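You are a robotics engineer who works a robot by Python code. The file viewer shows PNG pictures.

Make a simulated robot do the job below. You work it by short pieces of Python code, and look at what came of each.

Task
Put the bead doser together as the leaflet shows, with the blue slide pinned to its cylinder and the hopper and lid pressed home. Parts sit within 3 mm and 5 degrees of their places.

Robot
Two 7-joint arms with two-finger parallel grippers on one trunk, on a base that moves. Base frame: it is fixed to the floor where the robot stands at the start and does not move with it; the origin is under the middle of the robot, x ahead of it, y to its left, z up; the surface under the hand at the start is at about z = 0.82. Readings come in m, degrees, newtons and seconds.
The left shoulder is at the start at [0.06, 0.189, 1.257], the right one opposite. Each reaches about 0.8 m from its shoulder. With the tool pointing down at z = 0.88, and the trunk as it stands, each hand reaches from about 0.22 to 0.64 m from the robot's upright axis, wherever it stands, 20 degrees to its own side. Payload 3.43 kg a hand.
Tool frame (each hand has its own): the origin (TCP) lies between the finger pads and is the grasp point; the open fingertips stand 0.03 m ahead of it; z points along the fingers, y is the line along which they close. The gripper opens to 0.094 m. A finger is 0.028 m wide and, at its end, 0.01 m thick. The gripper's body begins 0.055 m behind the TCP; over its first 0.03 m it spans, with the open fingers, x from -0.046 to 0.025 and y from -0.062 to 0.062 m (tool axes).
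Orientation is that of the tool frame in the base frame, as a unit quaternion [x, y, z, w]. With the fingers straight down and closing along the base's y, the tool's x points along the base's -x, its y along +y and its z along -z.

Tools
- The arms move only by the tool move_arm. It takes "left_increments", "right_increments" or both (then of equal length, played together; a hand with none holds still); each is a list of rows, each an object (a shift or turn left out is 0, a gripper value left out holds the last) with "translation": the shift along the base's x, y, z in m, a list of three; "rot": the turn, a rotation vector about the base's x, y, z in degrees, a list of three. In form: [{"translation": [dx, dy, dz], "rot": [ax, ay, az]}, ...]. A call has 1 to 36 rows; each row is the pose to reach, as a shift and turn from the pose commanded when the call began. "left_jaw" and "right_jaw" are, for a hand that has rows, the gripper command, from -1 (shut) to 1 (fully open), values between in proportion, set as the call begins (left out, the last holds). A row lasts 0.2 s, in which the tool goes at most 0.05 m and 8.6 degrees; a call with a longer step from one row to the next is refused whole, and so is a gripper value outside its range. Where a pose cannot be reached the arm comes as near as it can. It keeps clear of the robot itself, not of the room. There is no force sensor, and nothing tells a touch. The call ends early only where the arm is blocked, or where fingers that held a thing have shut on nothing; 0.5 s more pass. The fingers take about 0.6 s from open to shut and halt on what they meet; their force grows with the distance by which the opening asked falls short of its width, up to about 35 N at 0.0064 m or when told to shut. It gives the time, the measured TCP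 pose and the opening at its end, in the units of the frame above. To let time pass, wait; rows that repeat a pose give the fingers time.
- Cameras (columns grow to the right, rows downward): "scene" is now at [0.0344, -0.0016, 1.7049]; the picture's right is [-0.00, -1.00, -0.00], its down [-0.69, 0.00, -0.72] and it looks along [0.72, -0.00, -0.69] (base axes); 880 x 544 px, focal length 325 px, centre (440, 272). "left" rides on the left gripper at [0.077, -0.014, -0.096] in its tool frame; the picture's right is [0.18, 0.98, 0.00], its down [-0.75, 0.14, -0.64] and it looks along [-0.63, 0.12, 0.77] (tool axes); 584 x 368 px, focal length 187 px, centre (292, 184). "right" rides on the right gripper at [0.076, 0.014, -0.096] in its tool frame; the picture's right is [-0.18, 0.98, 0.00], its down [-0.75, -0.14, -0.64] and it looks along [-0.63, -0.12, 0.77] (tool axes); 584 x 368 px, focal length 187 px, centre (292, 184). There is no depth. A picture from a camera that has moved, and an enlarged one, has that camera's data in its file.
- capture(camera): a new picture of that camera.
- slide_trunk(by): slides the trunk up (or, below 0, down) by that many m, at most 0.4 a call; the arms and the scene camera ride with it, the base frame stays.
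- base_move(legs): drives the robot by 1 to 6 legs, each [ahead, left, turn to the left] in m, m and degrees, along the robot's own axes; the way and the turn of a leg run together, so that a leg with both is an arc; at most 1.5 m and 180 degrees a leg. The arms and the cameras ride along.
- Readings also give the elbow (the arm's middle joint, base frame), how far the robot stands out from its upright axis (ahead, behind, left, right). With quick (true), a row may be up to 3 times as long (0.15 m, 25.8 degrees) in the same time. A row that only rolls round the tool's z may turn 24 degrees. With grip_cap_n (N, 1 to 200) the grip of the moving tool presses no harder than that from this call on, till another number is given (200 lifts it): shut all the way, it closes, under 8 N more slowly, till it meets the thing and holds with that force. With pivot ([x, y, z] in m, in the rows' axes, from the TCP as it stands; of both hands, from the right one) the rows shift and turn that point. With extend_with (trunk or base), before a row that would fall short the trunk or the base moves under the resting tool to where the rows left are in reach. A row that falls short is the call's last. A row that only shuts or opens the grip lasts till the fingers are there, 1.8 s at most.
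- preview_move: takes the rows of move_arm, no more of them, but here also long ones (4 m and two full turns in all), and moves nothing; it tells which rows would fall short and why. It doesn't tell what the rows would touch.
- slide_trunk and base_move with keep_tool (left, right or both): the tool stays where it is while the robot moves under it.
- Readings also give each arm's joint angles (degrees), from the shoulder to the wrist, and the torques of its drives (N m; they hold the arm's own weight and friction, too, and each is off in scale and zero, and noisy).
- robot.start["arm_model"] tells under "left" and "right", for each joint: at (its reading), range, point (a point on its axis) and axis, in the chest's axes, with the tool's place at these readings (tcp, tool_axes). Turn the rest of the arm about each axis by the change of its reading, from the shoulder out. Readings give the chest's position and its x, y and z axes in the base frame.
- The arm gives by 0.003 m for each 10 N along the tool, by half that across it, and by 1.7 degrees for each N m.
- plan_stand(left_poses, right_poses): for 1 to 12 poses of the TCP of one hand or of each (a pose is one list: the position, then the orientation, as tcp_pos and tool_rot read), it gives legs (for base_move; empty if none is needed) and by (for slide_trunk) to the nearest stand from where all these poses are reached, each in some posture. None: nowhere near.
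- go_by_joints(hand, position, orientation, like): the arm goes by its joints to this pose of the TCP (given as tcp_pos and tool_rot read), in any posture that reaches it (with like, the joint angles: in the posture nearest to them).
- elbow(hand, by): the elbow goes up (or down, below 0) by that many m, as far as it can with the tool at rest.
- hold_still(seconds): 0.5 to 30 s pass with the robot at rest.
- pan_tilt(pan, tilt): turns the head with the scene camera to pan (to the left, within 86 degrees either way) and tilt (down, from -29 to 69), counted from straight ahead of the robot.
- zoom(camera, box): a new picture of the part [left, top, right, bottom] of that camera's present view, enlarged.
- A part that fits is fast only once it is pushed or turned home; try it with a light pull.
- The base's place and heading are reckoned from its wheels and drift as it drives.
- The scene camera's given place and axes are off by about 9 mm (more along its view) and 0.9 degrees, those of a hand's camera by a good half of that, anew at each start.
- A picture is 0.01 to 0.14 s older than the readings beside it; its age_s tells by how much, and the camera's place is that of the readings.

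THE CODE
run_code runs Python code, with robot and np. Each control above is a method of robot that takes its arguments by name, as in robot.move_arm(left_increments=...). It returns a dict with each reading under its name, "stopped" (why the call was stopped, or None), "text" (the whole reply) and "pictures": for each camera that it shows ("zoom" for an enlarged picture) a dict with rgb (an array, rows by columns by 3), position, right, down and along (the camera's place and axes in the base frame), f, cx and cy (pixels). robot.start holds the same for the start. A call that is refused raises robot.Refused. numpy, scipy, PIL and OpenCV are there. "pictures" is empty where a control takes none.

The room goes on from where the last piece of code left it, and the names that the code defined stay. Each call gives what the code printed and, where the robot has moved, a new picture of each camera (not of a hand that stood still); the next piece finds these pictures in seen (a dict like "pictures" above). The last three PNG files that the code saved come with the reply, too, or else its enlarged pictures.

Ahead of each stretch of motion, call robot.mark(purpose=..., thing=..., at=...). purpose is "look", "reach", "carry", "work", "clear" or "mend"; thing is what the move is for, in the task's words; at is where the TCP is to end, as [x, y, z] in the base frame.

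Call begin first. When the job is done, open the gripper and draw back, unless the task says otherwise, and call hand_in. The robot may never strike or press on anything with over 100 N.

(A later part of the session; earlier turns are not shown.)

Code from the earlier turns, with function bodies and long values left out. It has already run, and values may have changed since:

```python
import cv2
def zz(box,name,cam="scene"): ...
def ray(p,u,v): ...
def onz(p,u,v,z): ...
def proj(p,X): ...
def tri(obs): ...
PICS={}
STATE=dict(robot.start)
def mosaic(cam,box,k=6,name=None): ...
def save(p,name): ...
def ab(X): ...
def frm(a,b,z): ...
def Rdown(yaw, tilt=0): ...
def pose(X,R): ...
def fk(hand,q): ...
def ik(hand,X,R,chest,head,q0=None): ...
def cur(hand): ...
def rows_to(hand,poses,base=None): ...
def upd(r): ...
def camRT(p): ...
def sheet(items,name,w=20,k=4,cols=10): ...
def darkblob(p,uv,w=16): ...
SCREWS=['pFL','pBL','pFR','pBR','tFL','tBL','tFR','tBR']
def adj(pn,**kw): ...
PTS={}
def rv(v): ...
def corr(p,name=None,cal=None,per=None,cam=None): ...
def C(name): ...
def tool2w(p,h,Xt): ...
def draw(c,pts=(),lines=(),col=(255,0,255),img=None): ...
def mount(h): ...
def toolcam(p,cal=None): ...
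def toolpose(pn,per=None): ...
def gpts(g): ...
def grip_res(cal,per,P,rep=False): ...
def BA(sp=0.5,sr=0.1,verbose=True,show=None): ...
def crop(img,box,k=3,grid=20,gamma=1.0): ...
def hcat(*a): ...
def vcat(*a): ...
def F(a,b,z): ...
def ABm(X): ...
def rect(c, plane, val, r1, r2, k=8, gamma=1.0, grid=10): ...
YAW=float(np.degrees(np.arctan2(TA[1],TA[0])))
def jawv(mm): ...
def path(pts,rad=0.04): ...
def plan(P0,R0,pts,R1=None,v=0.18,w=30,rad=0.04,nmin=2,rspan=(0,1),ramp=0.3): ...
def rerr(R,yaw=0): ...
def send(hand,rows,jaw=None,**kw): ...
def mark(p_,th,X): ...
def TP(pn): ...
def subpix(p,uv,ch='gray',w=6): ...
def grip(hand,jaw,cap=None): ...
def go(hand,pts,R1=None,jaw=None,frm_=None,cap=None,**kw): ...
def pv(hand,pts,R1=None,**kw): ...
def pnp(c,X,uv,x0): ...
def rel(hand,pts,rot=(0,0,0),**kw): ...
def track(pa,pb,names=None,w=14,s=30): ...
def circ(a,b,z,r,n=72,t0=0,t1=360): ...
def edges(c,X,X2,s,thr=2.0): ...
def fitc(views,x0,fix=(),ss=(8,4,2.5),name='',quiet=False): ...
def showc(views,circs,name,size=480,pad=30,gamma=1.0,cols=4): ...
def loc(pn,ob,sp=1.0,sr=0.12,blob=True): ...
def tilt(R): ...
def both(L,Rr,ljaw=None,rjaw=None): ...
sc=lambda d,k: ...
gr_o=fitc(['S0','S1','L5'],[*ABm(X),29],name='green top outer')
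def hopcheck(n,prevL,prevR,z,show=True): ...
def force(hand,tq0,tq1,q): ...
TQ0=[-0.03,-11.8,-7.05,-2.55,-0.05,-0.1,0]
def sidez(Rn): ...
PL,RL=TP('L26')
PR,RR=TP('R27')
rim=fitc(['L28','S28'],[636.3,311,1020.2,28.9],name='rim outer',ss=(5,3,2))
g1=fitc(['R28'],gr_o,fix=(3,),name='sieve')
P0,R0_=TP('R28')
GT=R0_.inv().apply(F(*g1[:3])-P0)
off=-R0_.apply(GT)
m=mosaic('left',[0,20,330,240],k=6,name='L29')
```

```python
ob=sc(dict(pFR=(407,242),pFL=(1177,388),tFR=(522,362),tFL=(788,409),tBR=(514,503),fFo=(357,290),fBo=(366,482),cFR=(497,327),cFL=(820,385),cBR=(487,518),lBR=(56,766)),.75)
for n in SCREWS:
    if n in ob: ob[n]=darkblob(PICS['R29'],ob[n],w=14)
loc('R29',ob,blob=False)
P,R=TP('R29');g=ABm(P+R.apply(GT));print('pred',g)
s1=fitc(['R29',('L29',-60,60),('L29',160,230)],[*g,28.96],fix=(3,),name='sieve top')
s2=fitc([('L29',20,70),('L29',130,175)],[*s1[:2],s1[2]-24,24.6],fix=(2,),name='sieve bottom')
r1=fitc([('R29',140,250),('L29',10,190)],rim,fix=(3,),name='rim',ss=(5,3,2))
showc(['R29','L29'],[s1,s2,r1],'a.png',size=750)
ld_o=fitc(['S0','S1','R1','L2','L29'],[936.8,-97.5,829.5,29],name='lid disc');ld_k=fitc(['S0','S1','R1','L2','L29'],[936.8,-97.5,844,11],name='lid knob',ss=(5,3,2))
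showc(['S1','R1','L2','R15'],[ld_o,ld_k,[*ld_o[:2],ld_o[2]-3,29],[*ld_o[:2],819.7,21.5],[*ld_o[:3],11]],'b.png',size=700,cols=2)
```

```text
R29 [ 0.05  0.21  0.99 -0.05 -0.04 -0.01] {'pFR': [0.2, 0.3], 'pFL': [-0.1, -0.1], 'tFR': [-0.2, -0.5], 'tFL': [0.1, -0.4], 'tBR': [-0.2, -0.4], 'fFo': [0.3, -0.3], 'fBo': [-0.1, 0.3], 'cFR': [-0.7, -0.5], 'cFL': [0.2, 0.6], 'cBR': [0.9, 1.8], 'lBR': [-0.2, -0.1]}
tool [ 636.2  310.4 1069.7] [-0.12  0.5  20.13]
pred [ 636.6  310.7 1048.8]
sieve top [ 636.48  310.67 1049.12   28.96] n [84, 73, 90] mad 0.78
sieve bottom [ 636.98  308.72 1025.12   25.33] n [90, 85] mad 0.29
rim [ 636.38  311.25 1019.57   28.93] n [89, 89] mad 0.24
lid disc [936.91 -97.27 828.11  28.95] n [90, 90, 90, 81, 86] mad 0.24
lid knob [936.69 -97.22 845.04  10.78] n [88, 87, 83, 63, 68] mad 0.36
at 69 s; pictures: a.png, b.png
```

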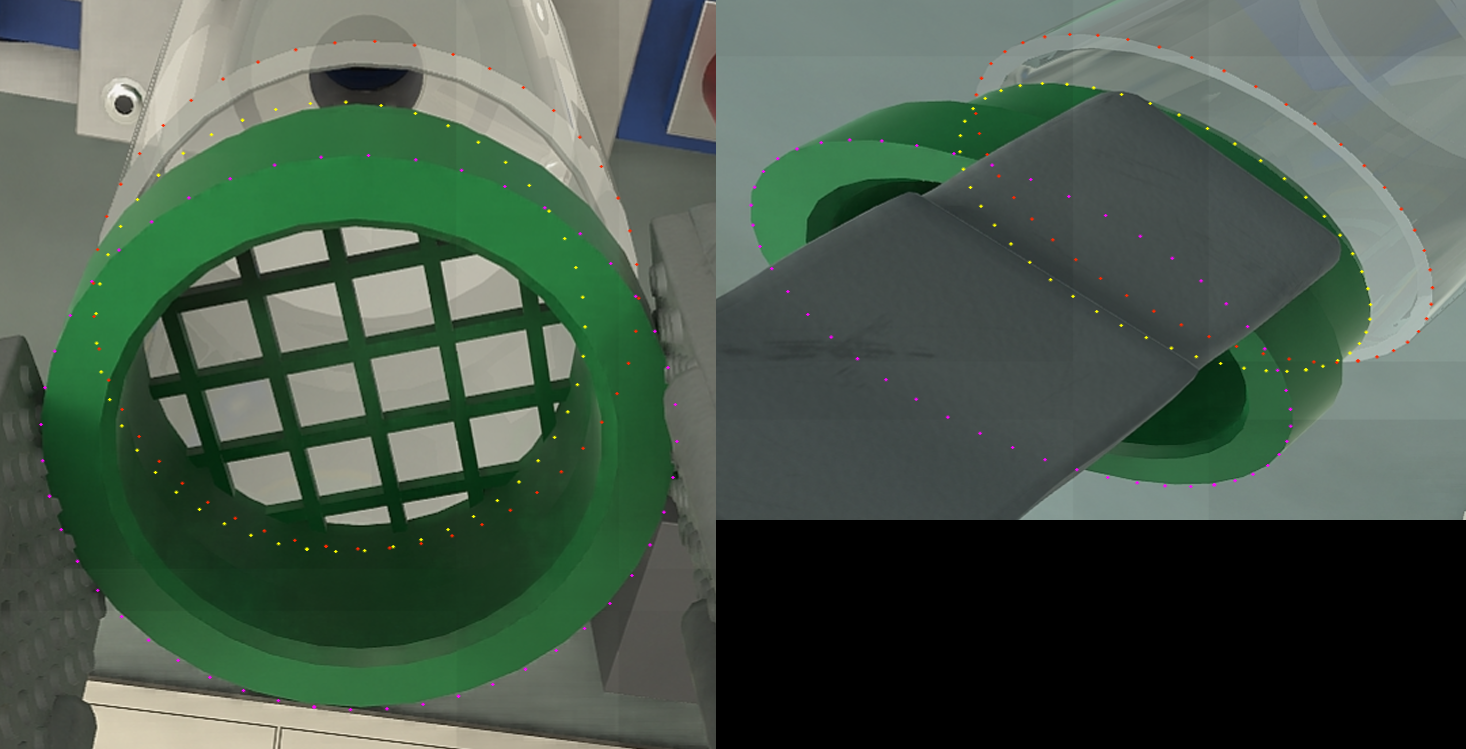

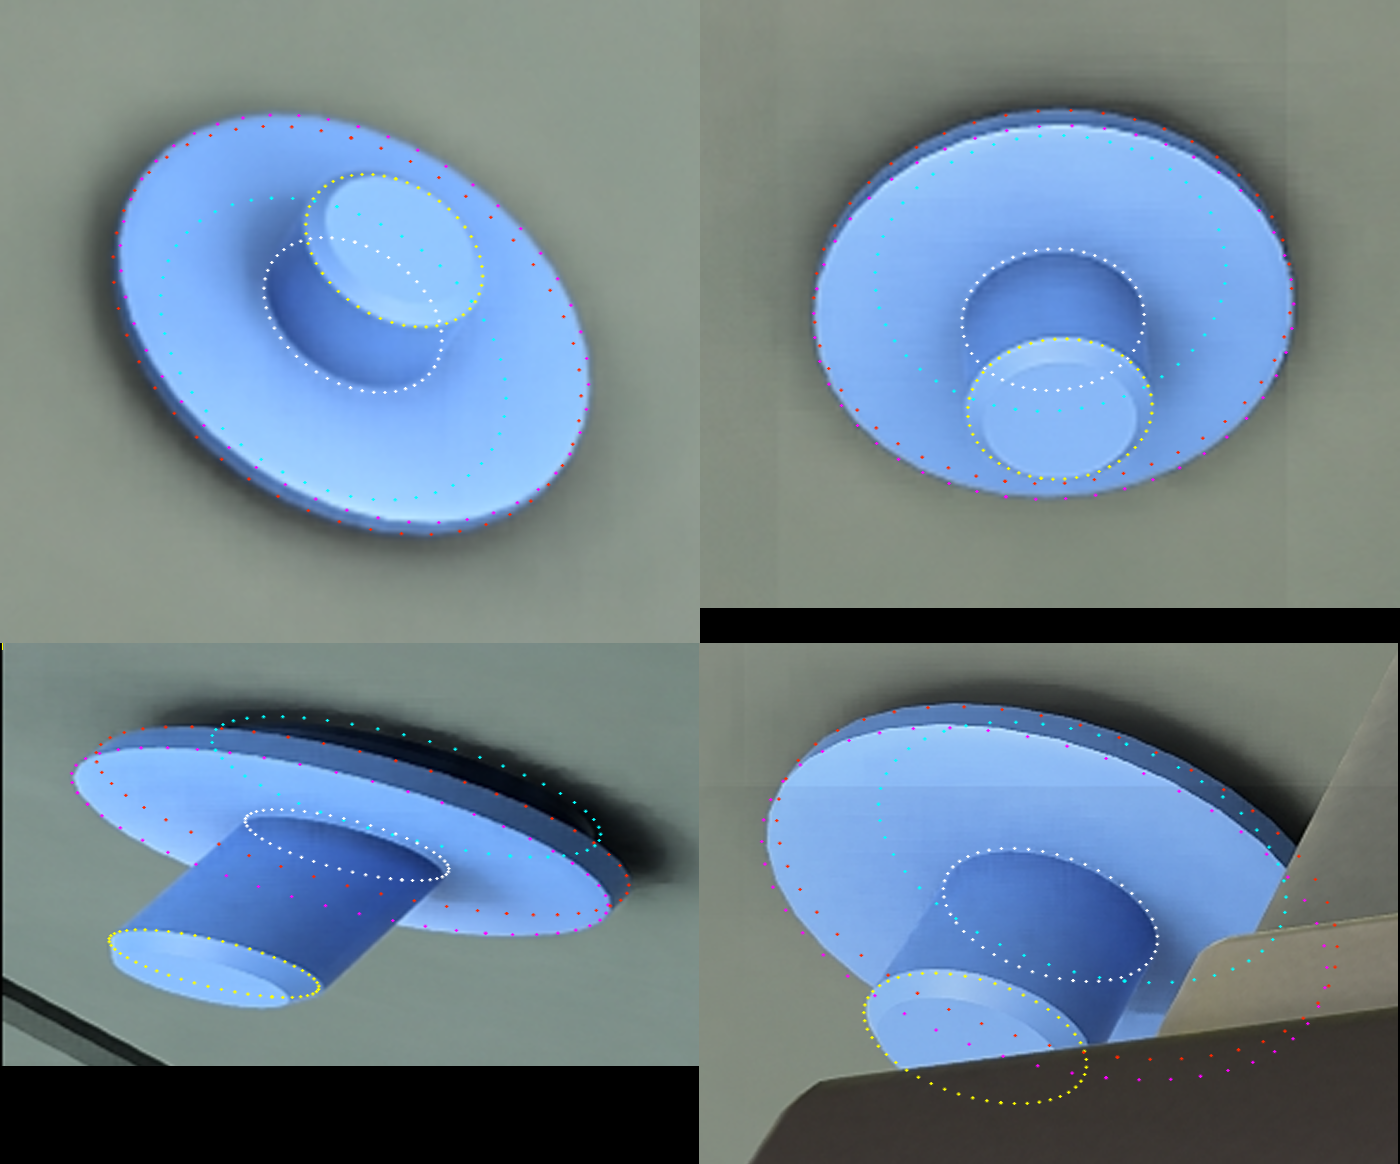

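```python
r_=rel('right',[(-0.3,0.45,-4),(-0.3,0.45,-21.5)],rot=(0.05,-0.5,0),v=0.03,rad=0.003,rspan=(0,0.4))
def sievecheck(n,pr,pl):
    Rn,L='R%d'%n,'L%d'%n
    mosaic('right',[150,0,480,230],k=6,name=Rn);loc(Rn,track(pr,Rn),blob=False)
    m=mosaic('left',[0,20,330,240],k=6,name=L);loc(L,track(pl,L),blob=False);save(m['rgb'][450:1320,0:1100],'b.png')
sievecheck(30,'R29','L29')
P,R=TP('R30');g=ABm(P+R.apply(GT));print('pred',g)
s1=fitc(['R30',('L30',-60,60),('L30',160,230)],[*g,28.96],fix=(3,),name='sieve top (seated 1029.5)')
print(force('right',[1.11,-11.9,-9.8,-3.7,-0.14,-0.04,0.08],STATE['right_joint torques'],STATE['right_joint angles']))
```

```text
t 70.0 n 6 stopped None tcp [ 635.7  311.6 1050.9] rot [ 0.22  0.08 20.16] gap 0.0567 
  q [-36.3, 29.8, 20.8, 99.2, 0.2, 30.1, 36.6] tq [1.72, -10.53, -8.41, -3.24, -0.16, -0.31, 0.12] trunk [-0.832, 0.158]
["right joints allow a turn about the tool's z of: [130.0, -210.0]"]
R30 [-0.43  0.25  0.78 -0.11  0.04  0.01] {'pFR': [-0.7, 0.0], 'pFL': [-0.5, 0.3], 'tFR': [-0.6, -0.7], 'tFL': [0.5, -0.2], 'tBR': [-0.5, -0.1], 'fFo': [-0.1, -0.7], 'fBo': [2.2, 0.6], 'cFR': [-0.7, -0.6], 'cFL': [0.1, 0.3], 'cBR': [1.1, 1.7]}
tool [ 636.1  311.6 1050.4] [-0.02  0.06 20.17]
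L30 [ 0.74 -0.2  -1.93 -0.02  0.12 -0.  ] {'pFL': [0.5, -1.8], 'pBL': [2.0, -0.7], 'tFL': [2.4, 1.0], 'tBL': [1.3, 0.3], 'fFo': [-0.2, 0.4], 'cFR': [-0.2, -0.2], 'cBL': [-0.9, -0.4], 'hFRb': [-0.7, 0.9], 'hFLb': [-2.7, 0.5], 'hFLt': [-0.9, -0.0], 'hBRt': [-1.9, -0.3], 'lBR': [-0.6, -0.6], 'lid': [0.8, 0.7]}
tool [ 640.   521.3 1088.7] [  0.07   0.02 -19.77]
pred [ 636.7  311.9 1029.5]
sieve top (seated 1029.5) [ 636.62  311.88 1029.53   28.96] n [87, 74, 90] mad 0.26
(array([-1.3,  0.9,  4.3]), 3.8)
at 70 s; pictures: scene, right, b.png
```

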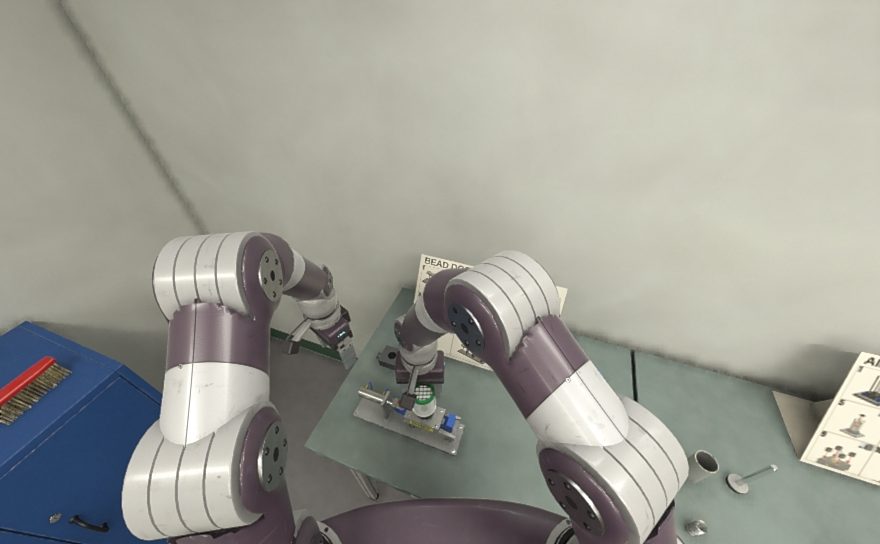

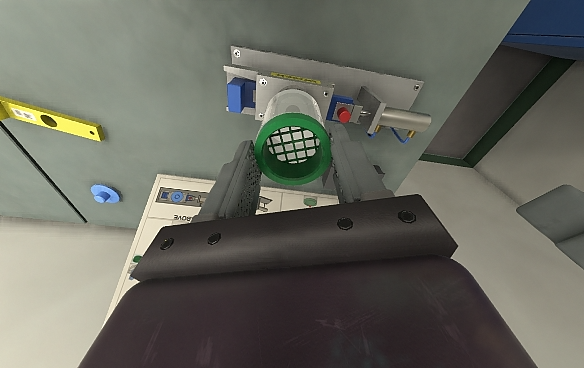

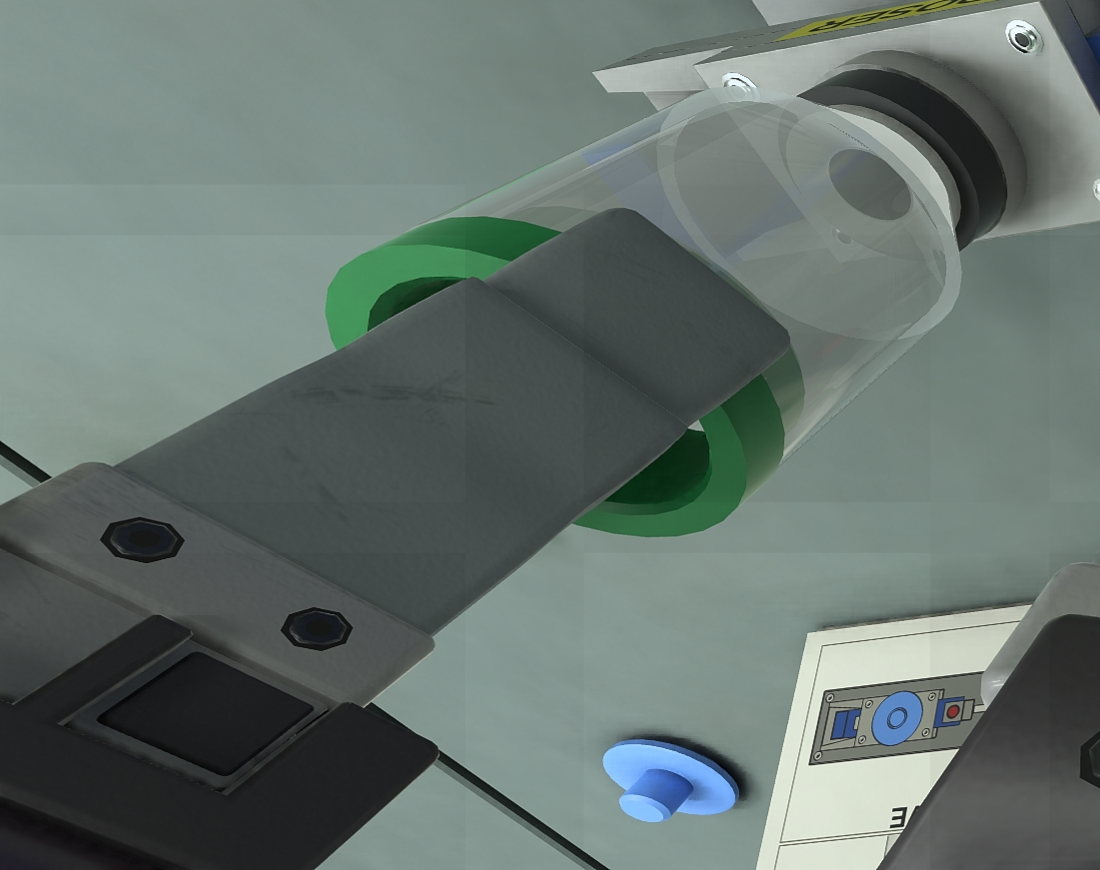

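```python
r_=rel('right',[(-0.3,-0.8,1.3)],nmin=1,v=0.03)
mark('clear','green sieve',F(636,311,1085))
r_=grip('right',jawv(70))
mark('reach','blue lid',F(936.8,-97.3,860.3))
P0,R0_=TP('R30')
rows=plan(P0,R0_,[P0+[0,0,0.04],F(680,180,1085),F(810,-70,990),F(936.8,-97.3,925),F(936.8,-97.3,893)],Rdown(YAW+20),v=0.19,rad=[0.022,0.05,0.06,0.025],ramp=0.22)
print(robot.preview_move(right_increments=rows)['text'],len(rows))
for r__ in rows: print(ABm(P0+r__['translation']),end=' ')
```

```text
t 70.4 n 1 stopped None tcp [ 635.6  310.8 1049.9] rot [ 0.3  -0.14 20.16] gap 0.0567 
  q [-36.2, 29.4, 21.0, 99.6, 0.4, 29.7, 36.5] tq [1.59, -11.19, -8.31, -2.49, -0.14, 0.25, 0.05] trunk [-0.832, 0.158]
["right joints allow a turn about the tool's z of: [130.0, -210.0]"]
t 71.0 n 1 stopped None tcp [ 635.4  309.8 1049. ] rot [ 0.26 -0.03 20.16] gap 0.0706 
  q [-36.2, 29.5, 21.0, 99.5, 0.4, 29.6, 36.5] tq [1.34, -12.32, -9.21, -3.12, -0.15, -0.18, 0.0] trunk [-0.832, 0.158]
["right joints allow a turn about the tool's z of: [130.0, -210.0]"]
every row is in reach 22
[ 636.1  311.6 1051.7] [ 636.1  311.6 1060.1] [ 636.7  309.8 1079.3] [ 645.   285.1 1089.3] [ 656.4  250.8 1087.9] [ 668.1  215.9 1086.2] [ 681.3  181.9 1081.6] [ 696.1  149.3 1073. ] [ 712.2  118.2 1061.5] [ 728.3   87.2 1049.7] [ 744.4   56.2 1038. ] [ 760.5   25.2 1026.2] [ 776.6   -5.8 1014.4] [ 793.8  -35.9 1002.2] [817.  -60.5 987.8] [845.9 -76.5 971.8] [877.8 -84.6 955.3] [909.3 -91.4 939.1] [931.8 -96.2 920.7] [936.7 -97.3 902.4] [936.8 -97.3 894.2] [936.8 -97.3 893. ]
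at 71 s; pictures: scene, right
```

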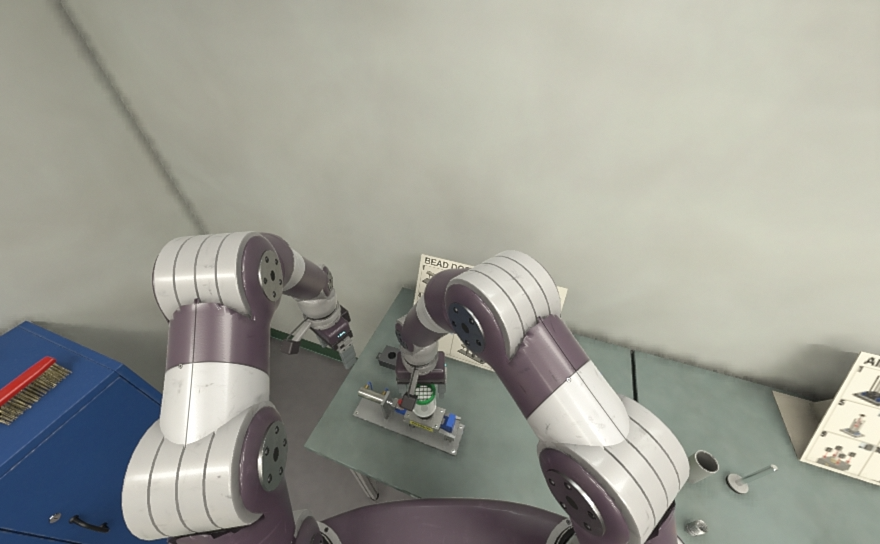

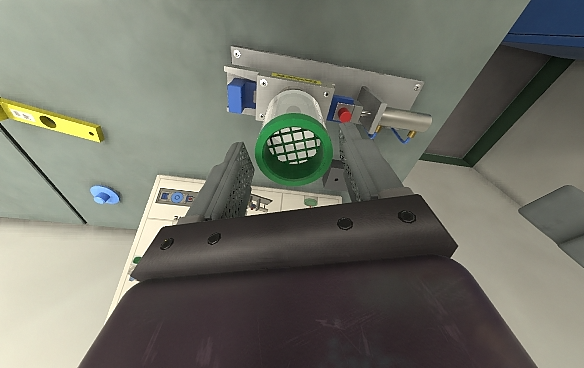

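```python
r_=send('right',rows)
m=mosaic('right',[200,40,584,230],k=6,name='R31');save(cv2.resize(draw(C('R31'),list(PTS.values())),None,fx=.7,fy=.7,interpolation=cv2.INTER_AREA),'a.png')
m=mosaic('left',[0,20,330,240],k=6,name='L31');loc('L31',track('L28','L31'),blob=False)
m=mosaic('scene',[315,320,640,500],name='S31');loc('S31',track('S28','S31'))
sv=fitc(['L31','S31'],[636.3,311.2,1029.5,28.96],name='sieve top',ss=(5,3,2));svi=fitc(['L31','S31'],[*sv[:3],23.7],name='sieve inner',ss=(4,3,2))
showc(['L31','S31'],[sv,svi],'b.png',size=600,pad=90)
l1=fitc(['R31'],ld_o,fix=(3,),name='lid',ss=(16,8,4,2));P,R=TP('R31');print(ABm(P),tilt(R))
```

```text
t 76.5 n 22 stopped None tcp [936.5 -98.4 894.1] rot [ 0.11  0.04 20.16] gap 0.0706 
  q [29.9, 74.3, 11.3, 53.6, 0.2, 40.8, -29.5] tq [0.91, -16.71, -10.86, -4.41, -0.16, -0.21, 0.14] trunk [-0.832, 0.158]
["right joints allow a turn about the tool's z of: [200.0, -140.0]"]
L31 [-0.1   0.04 -1.27  0.1   0.07 -0.13] {'pFL': [0.4, -1.8], 'pBL': [1.8, -0.6], 'tFL': [2.2, 1.0], 'tBL': [1.3, 0.3], 'fFo': [-0.8, 0.4], 'cFR': [0.0, -0.3], 'cBL': [-1.0, -0.3], 'hFRb': [-0.4, 0.7], 'hFLb': [-2.7, 0.4], 'hFLt': [-0.7, -0.0], 'hBRt': [-1.6, -0.1], 'ys': [0.7, -0.2], 'yb': [0.3, 0.1], 'lBR': [-1.1, -0.1]}
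tool [ 640.7  519.6 1089.1] [  0.19   0.06 -19.76]
S31 [ 0.14 -0.3  -0.15  0.   -0.   -0.  ] {'pFL': [-0.1, -0.2], 'pFR': [-0.3, 0.1], 'pBR': [-0.4, -0.2], 'tFR': [2.1, -0.8], 'tBR': [-0.6, 0.1], 'hFRb': [-0.0, 0.5], 'cBR': [0.0, 0.5]}
sieve top [ 636.37  311.15 1029.38   28.96] n [90, 90] mad 0.25
sieve inner [ 636.36  311.23 1029.49   23.68] n [88, 89] mad 0.24
lid [937.8  -98.15 826.31  28.95] n [90] mad 0.23
[936.6 -99.9 892.1] [ 0.07 -0.05 20.23]
at 76 s; pictures: scene, right, a.png, b.png
```

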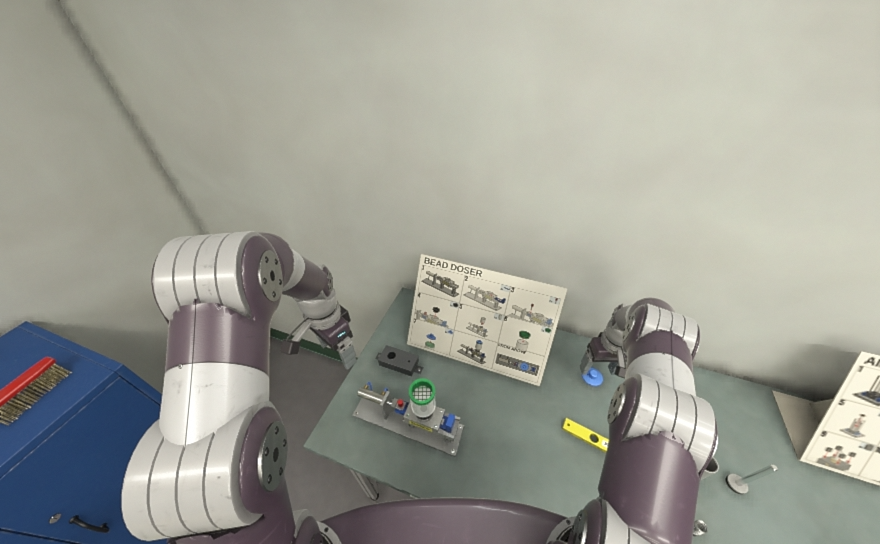

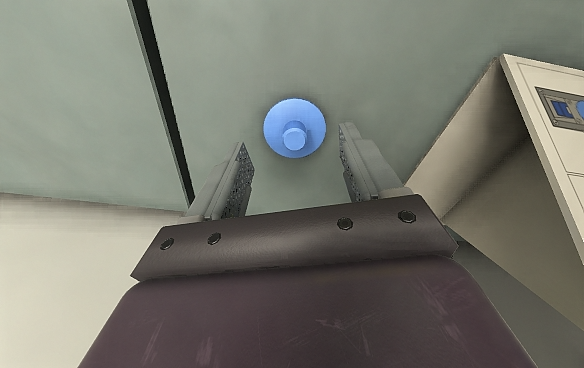

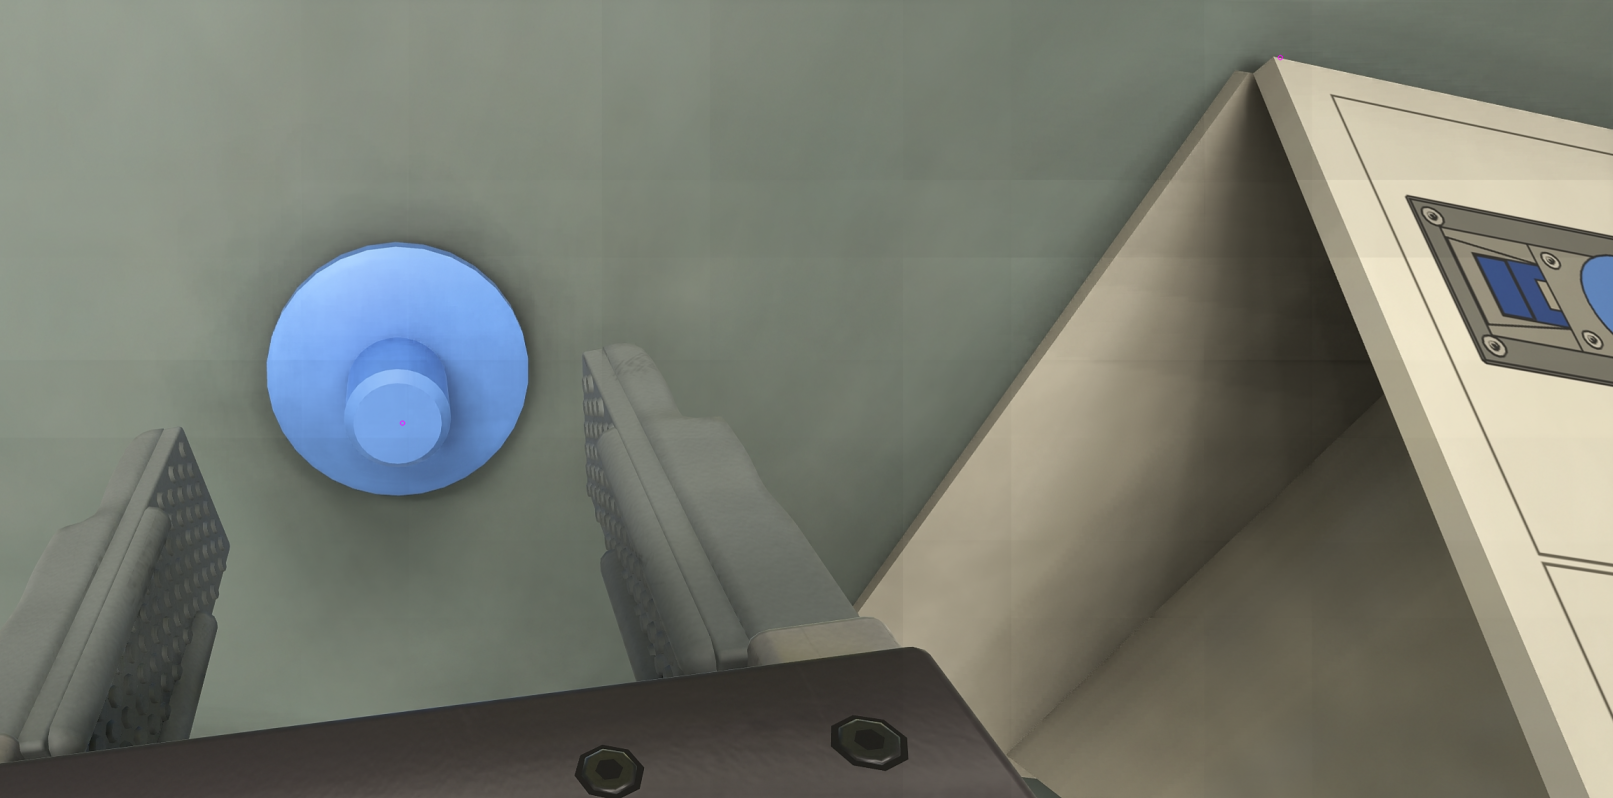

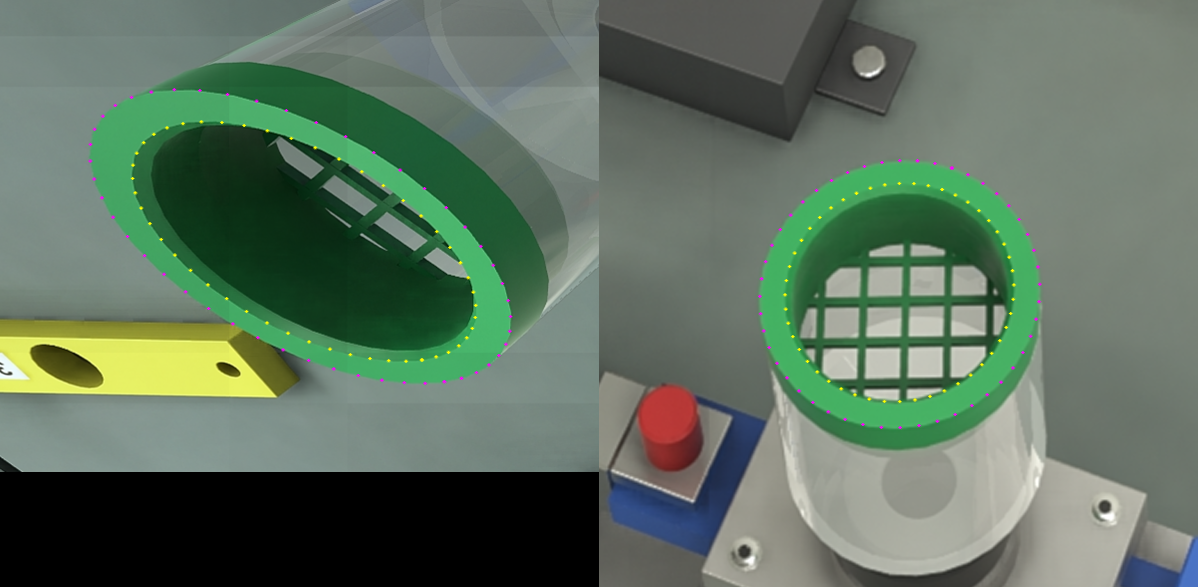

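```python
r_=rel('right',[(1.2,1.6,-14),(1.2,1.6,-33.3)],jaw=jawv(34),v=0.05,rad=0.008)
r_=grip('right',-1)
m=mosaic('right',[150,0,480,230],k=6,name='R32');P0,R0_=TP('R32');g=ABm(P0)
l1=fitc([('R32',130,260),('R32',-30,70)],[g[0],g[1],g[2]-32.3,28.95],fix=(3,),name='lid',ss=(6,4,2));LT=R0_.inv().apply(F(*l1[:3])-P0);print(LT*1e3)
l2=fitc(['R32'],[*l1[:2],l1[2]+16.9,10.85],fix=(2,),name='knob',ss=(4,2))
showc(['R32'],[l1,l2,[*l1[:2],l1[2]-3,28.95]],'a.png',size=900)
```

```text
t 77.9 n 5 stopped None tcp [937.2 -96.4 859.7] rot [ 0.11  0.04 20.16] gap 0.0337 
  q [29.6, 81.1, 9.9, 48.1, 0.1, 40.8, -29.2] tq [0.52, -16.95, -10.54, -3.43, -0.14, -0.04, 0.14] trunk [-0.832, 0.158]
["right joints allow a turn about the tool's z of: [200.0, -140.0]"]
t 78.5 n 1 stopped None tcp [937.1 -96.1 859.9] rot [ 0.07  0.15 20.16] gap 0.0205 
  q [29.6, 81.1, 9.9, 48.1, 0.1, 40.9, -29.1] tq [1.26, -16.13, -10.36, -4.05, -0.05, 0.04, 0.06] trunk [-0.832, 0.158]
["right joints allow a turn about the tool's z of: [200.0, -140.0]"]
lid [938.13 -96.02 825.97  28.95] n [90, 49] mad 0.25
[-0.405   0.0253 32.1672]
knob [938.05 -96.11 842.87  10.8 ] n [76] mad 0.48
at 79 s; pictures: scene, right, a.png
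```

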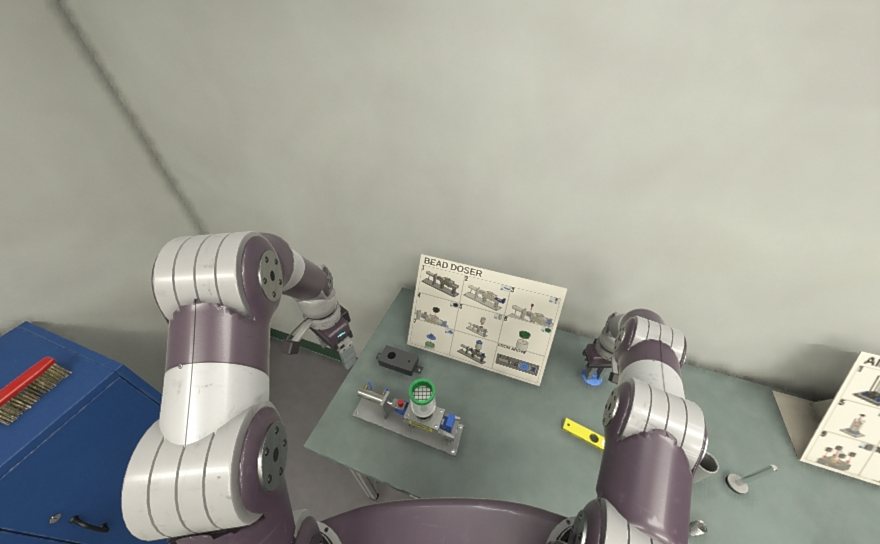

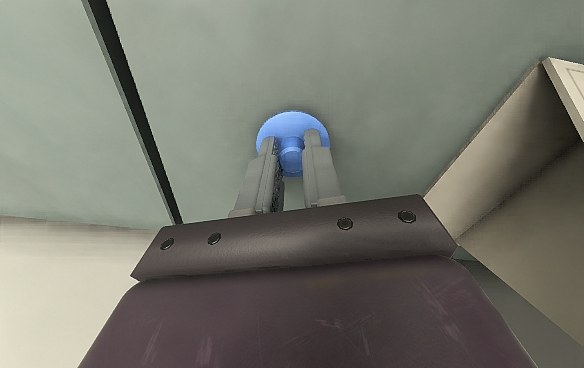

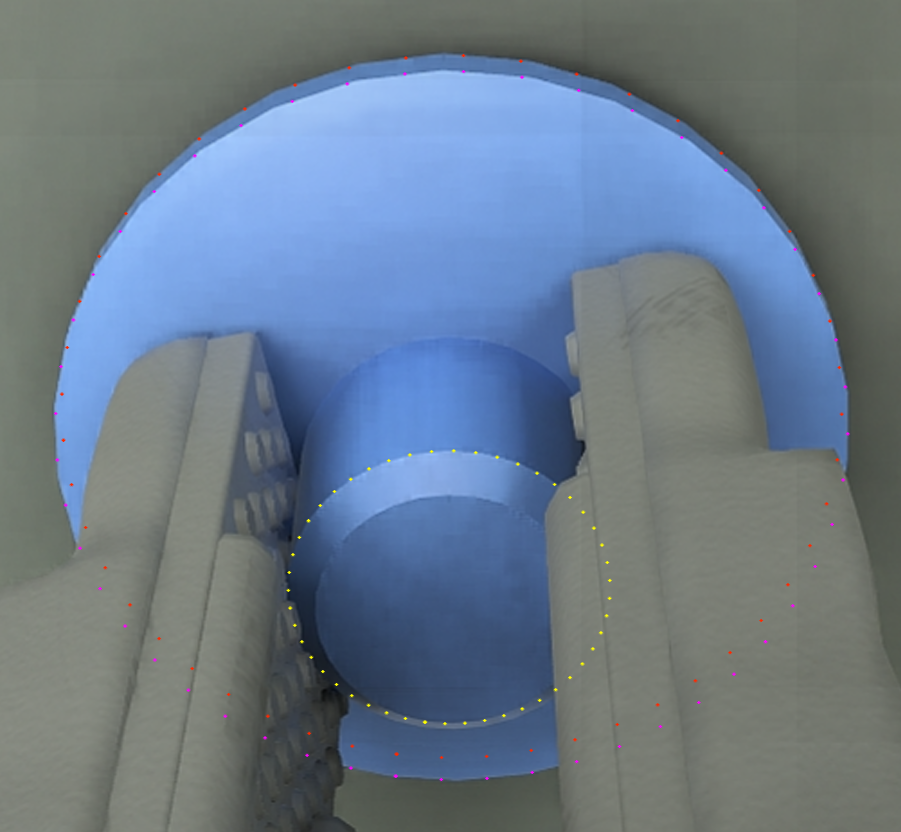

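```python
P0=F(936.6,-97,860.2);off=-R0_.apply(LT);off[2]=0
mark('carry','blue lid',F(*sv[:2],1064.6)+off)
r_=go('right',[P0+[0,0,0.05],F(810,-70,990),F(680,170,1096),F(*sv[:2],1097)+off,F(*sv[:2],1076)+off],Rdown(YAW+20),frm_=(P0,R0_),v=0.19,rad=[0.03,0.06,0.06,0.02],ramp=0.22)
sievecheck(33,'R29','L29')
def lidfit(n):
    P,R=TP('R%d'%n);g=ABm(P+R.apply(LT));print('pred',g)
    l1=fitc([('R%d'%n,130,260),('R%d'%n,0,40),('L%d'%n,-30,50),('L%d'%n,150,220)],[*g,28.95],fix=(3,),name='lid top (seated 1032.4)',ss=(5,3,2))
    return l1
l1=lidfit(33);s1=fitc([('R33',150,240),('L33',20,180)],sv,fix=(3,),name='sieve',ss=(4,3,2))
showc(['R33','L33'],[l1,s1],'a.png',size=750)
```

```text
t 83.7 n 22 stopped None tcp [ 638.5  310.3 1075.8] rot [ 0.19 -0.18 20.05] gap 0.0205 
  q [-36.3, 24.8, 23.1, 97.9, -0.1, 34.0, 37.0] tq [1.29, -12.17, -10.18, -3.7, -0.23, -0.14, 0.16] trunk [-0.832, 0.158]
["right joints allow a turn about the tool's z of: [130.0, -210.0]"]
R33 [-1.03  1.38  0.   -0.1   0.14  0.04] {'pFR': [0.1, 0.2], 'pFL': [-0.5, -0.4], 'tFR': [-0.0, -0.6], 'tFL': [-0.0, -0.5], 'tBR': [-0.0, -0.3], 'fFo': [0.2, -0.3], 'fBo': [-0.0, 0.5], 'cFR': [-0.3, -0.4], 'cFL': [0.1, 0.3], 'cBR': [1.0, 1.9], 'lBR': [-0.5, 0.0]}
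tool [ 636.6  311.4 1075.5] [ 0.08 -0.18 20.01]
L33 [ 1.62 -0.25 -1.16 -0.04  0.07 -0.06] {'pFL': [0.4, -2.0], 'pBL': [2.1, -0.8], 'tFL': [2.2, 0.9], 'tBL': [1.2, 0.3], 'fFo': [-0.1, 0.6], 'cFR': [-0.1, 0.0], 'cBL': [-1.0, -0.4], 'hFRb': [-0.5, 1.1], 'hFLb': [-2.4, 0.5], 'hFLt': [-0.7, -0.0], 'hBRt': [-1.6, -0.4], 'lBR': [-0.3, -0.2]}
tool [ 640.2  521.4 1088.6] [  0.05   0.04 -19.8 ]
pred [ 637.1  311.6 1043.3]
lid top (seated 1032.4) [ 637.15  311.58 1043.38   28.95] n [86, 62, 90, 90] mad 0.26
sieve [ 636.36  311.36 1029.49   28.96] n [90, 85] mad 0.24
at 84 s; pictures: scene, right, b.png, a.png
```

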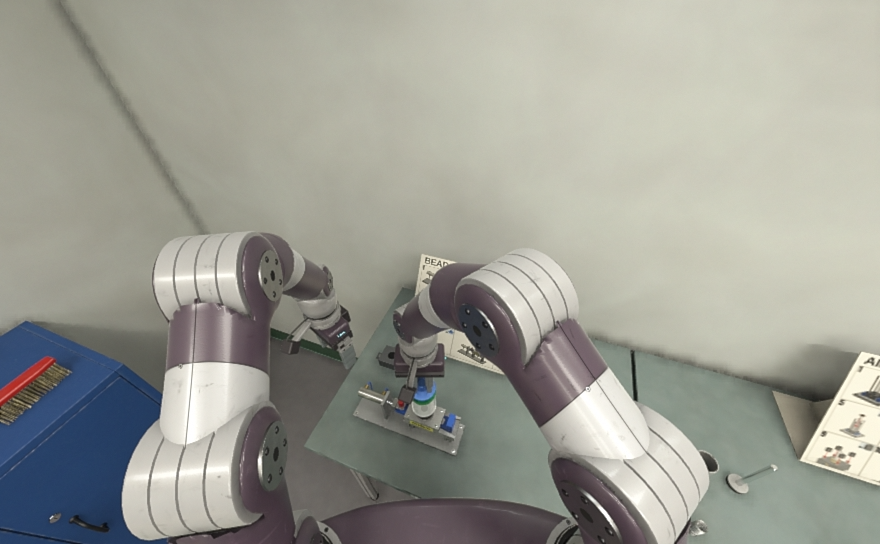

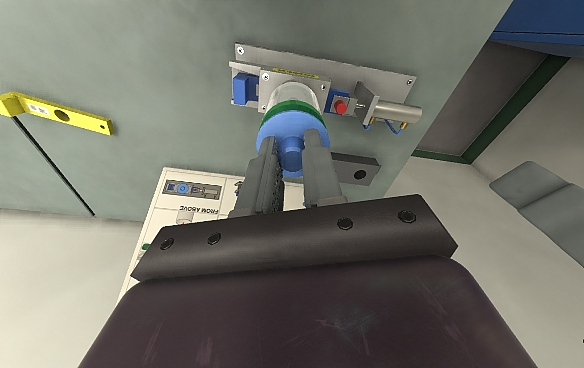

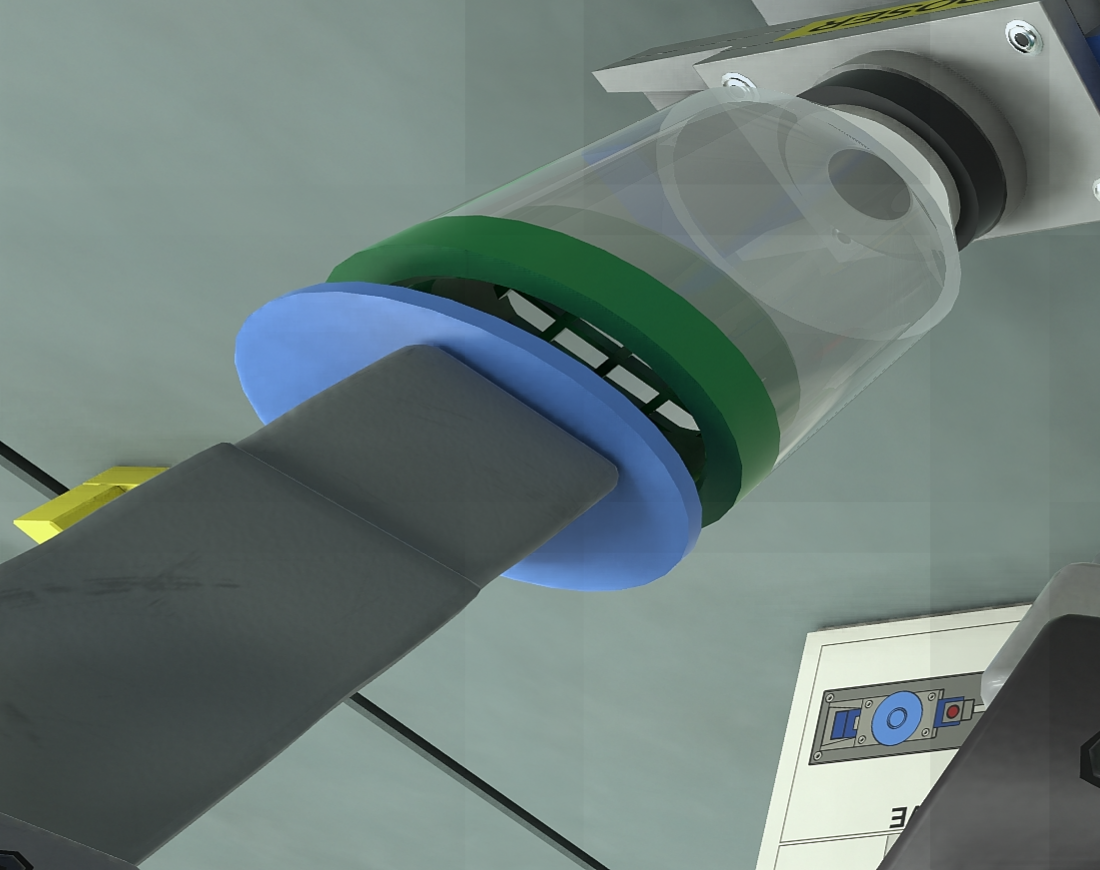

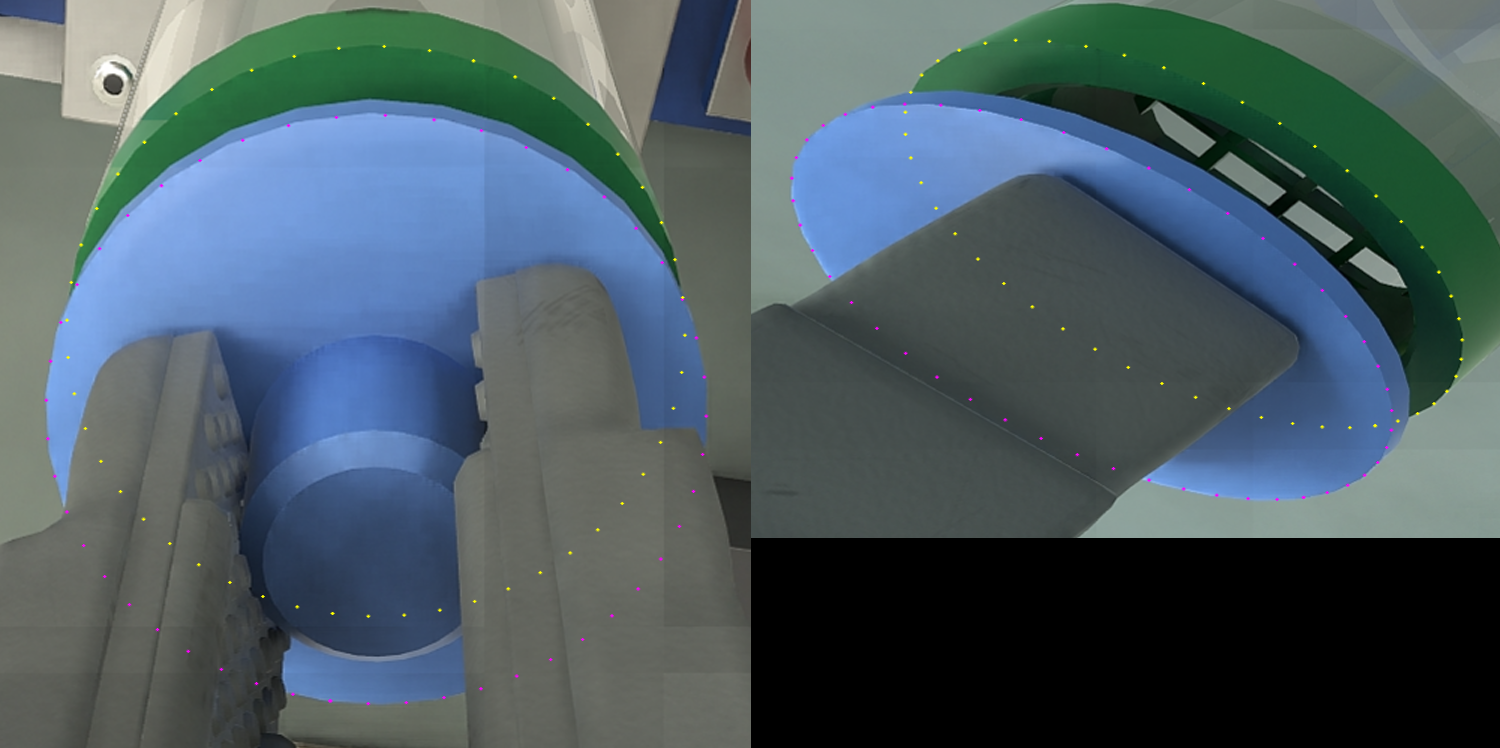

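```python
r_=rel('right',[(-0.7,-0.25,-3.5),(-0.7,-0.25,-11)],rot=(0,0.22,0),v=0.025,rad=0.003,rspan=(0,0.4))
sievecheck(34,'R33','L33');l1=lidfit(34);s1=fitc([('R34',150,240),('L34',20,180)],[*sv[:2],1019.5,28.96],fix=(3,),name='sieve rim underside',ss=(4,3,2))
TQR=[1.25,-12.1,-9.8,-3.55,-0.17,-0.12,0.1]
print(force('right',TQR,STATE['right_joint torques'],STATE['right_joint angles']))
```

```text
t 84.8 n 4 stopped None tcp [ 635.2  310.2 1064.8] rot [ 0.23 -0.28 20.05] gap 0.0205 
  q [-36.4, 25.7, 23.8, 97.8, -0.1, 32.3, 37.1] tq [1.15, -11.01, -8.98, -3.23, -0.19, -0.13, 0.13] trunk [-0.832, 0.158]
["right joints allow a turn about the tool's z of: [130.0, -210.0]"]
R34 [ 0.39  0.07  0.62 -0.11  0.    0.02] {'pFR': [0.2, 0.2], 'pFL': [-0.1, -0.4], 'tFR': [0.0, -0.3], 'tFL': [0.1, -0.2], 'tBR': [-0.0, -0.0], 'fFo': [0.2, -0.3], 'fBo': [0.1, 0.2], 'cFR': [-0.6, -0.4], 'cFL': [-0.5, 0.2], 'cBR': [1.2, 1.8], 'lBR': [-0.6, -0.1]}
tool [ 636.1  310.4 1065.8] [ 0.14 -0.24 20.01]
L34 [ 1.9  -0.3  -1.19 -0.03  0.08 -0.06] {'pFL': [0.4, -2.0], 'pBL': [2.0, -0.8], 'tFL': [2.3, 0.9], 'tBL': [1.3, 0.1], 'fFo': [-0.2, 0.6], 'cFR': [-0.2, 0.2], 'cBL': [-0.9, -0.4], 'hFRb': [-0.5, 0.9], 'hFLb': [-2.5, 0.5], 'hFLt': [-0.7, -0.0], 'hBRt': [-1.6, -0.2], 'lBR': [-0.3, -0.3]}
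tool [ 640.1  521.3 1088.8] [  0.07   0.03 -19.8 ]
pred [ 636.6  310.6 1033.6]
lid top (seated 1032.4) [ 636.6   310.64 1033.72   28.95] n [86, 62, 90, 90] mad 0.24
sieve rim underside [ 636.29  310.81 1019.52   28.96] n [90, 90] mad 0.24
(array([-0.2, -0.4,  3. ]), 2.6)
at 85 s; pictures: scene, right, b.png
```

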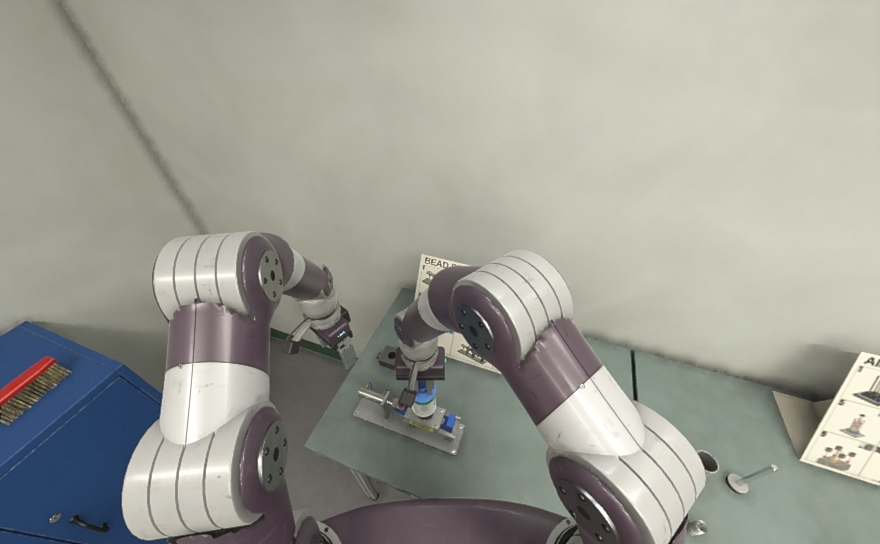

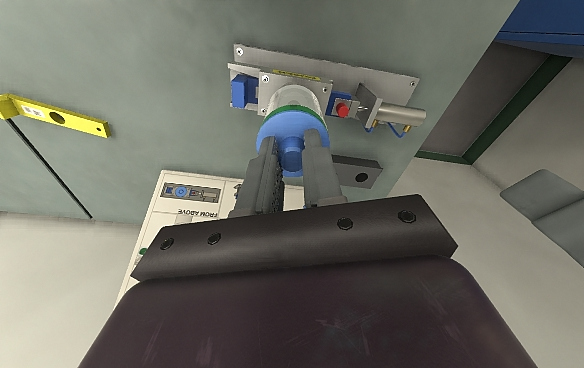

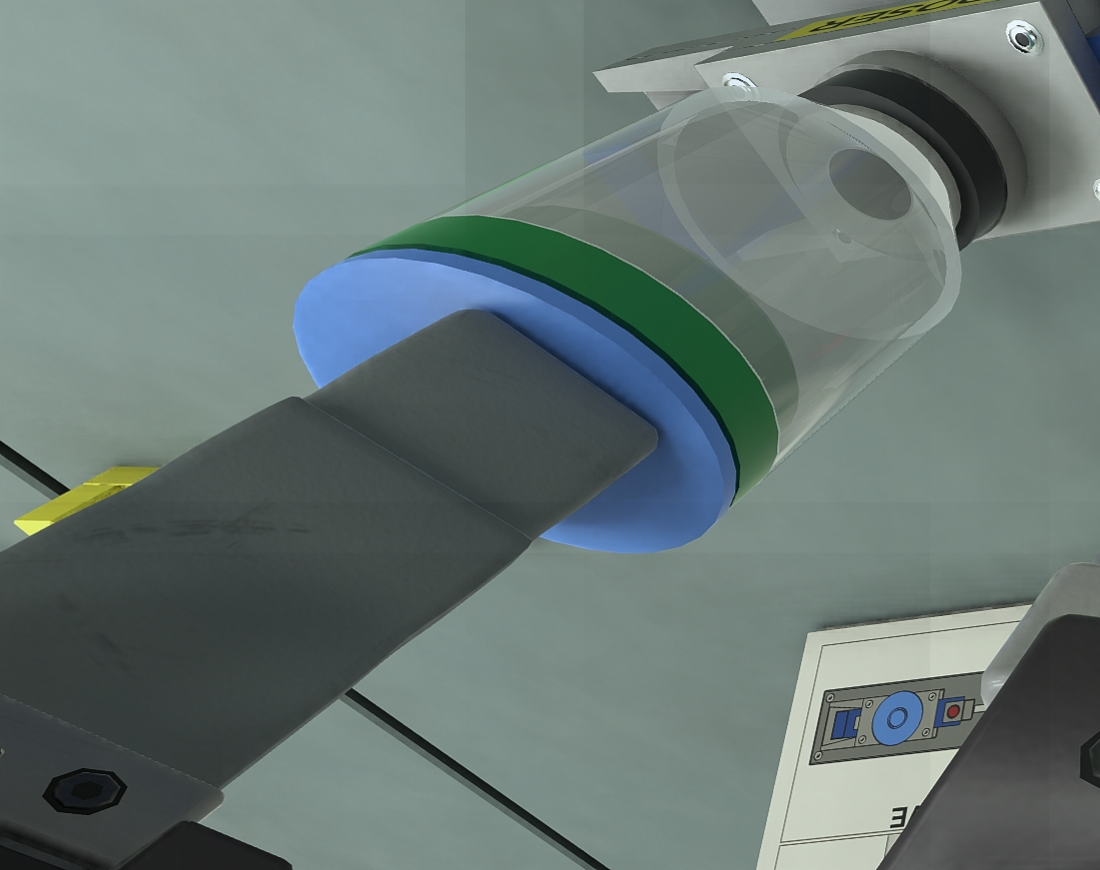

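```python
mark('work','blue lid',F(636.1,310.4,1064.5))
r_=send('right',[dict(translation=[0,0,-z*1e-3]) for z in(3,6,8,9.5,9.5)])
print(force('right',TQR,STATE['right_joint torques'],STATE['right_joint angles']))
sievecheck(35,'R34','L34');l1=lidfit(35);s1=fitc([('R35',150,240),('L35',20,180)],[*sv[:2],1019.5,28.96],fix=(3,),name='sieve rim underside',ss=(4,3,2))
```

```text
t 86.0 n 5 stopped None tcp [ 635.4  311.1 1064.1] rot [ 0.15 -0.07 20.05] gap 0.0205 
  q [-36.2, 26.4, 23.7, 97.1, 0.0, 32.7, 36.9] tq [0.45, -2.68, -3.62, -1.13, -0.26, -0.9, 0.1] trunk [-0.832, 0.158]
["right joints allow a turn about the tool's z of: [130.0, -210.0]"]
(array([-3.2, -4.6, 26. ]), 21.3)
R35 [-0.28  0.99  0.34  0.   -0.04  0.  ] {'pFR': [0.3, 0.4], 'pFL': [0.1, -0.1], 'tFR': [-0.3, -0.8], 'tFL': [0.1, -0.3], 'tBR': [-0.3, -0.2], 'fFo': [0.4, -0.4], 'fBo': [0.6, 0.3], 'cFR': [-0.7, -0.5], 'cFL': [-0.4, 0.4], 'cBR': [0.8, 1.7], 'lBR': [-0.5, -0.0]}
tool [ 636.1  310.9 1064.6] [ 0.06 -0.16 20.01]
L35 [ 0.47  0.5  -0.33 -0.06  0.1  -0.07] {'pFL': [0.3, -2.1], 'pBL': [2.0, -0.8], 'tFL': [2.0, 0.6], 'tBL': [1.2, 0.0], 'fFo': [-0.2, 0.5], 'cFR': [-0.1, 0.2], 'cBL': [-1.0, -0.5], 'hFRb': [-0.7, 1.2], 'hFLb': [-2.2, 0.5], 'hFLt': [-0.4, 0.1], 'hBRt': [-1.6, -0.1], 'lBR': [-0.2, -0.0]}
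tool [ 639.3  520.3 1088.9] [  0.1    0.02 -19.81]
pred [ 636.5  311.1 1032.4]
lid top (seated 1032.4) [ 636.57  311.1  1032.5    28.95] n [88, 62, 90, 90] mad 0.26
sieve rim underside [ 636.55  311.11 1019.47   28.96] n [90, 90] mad 0.24
at 86 s; pictures: scene, b.png
```

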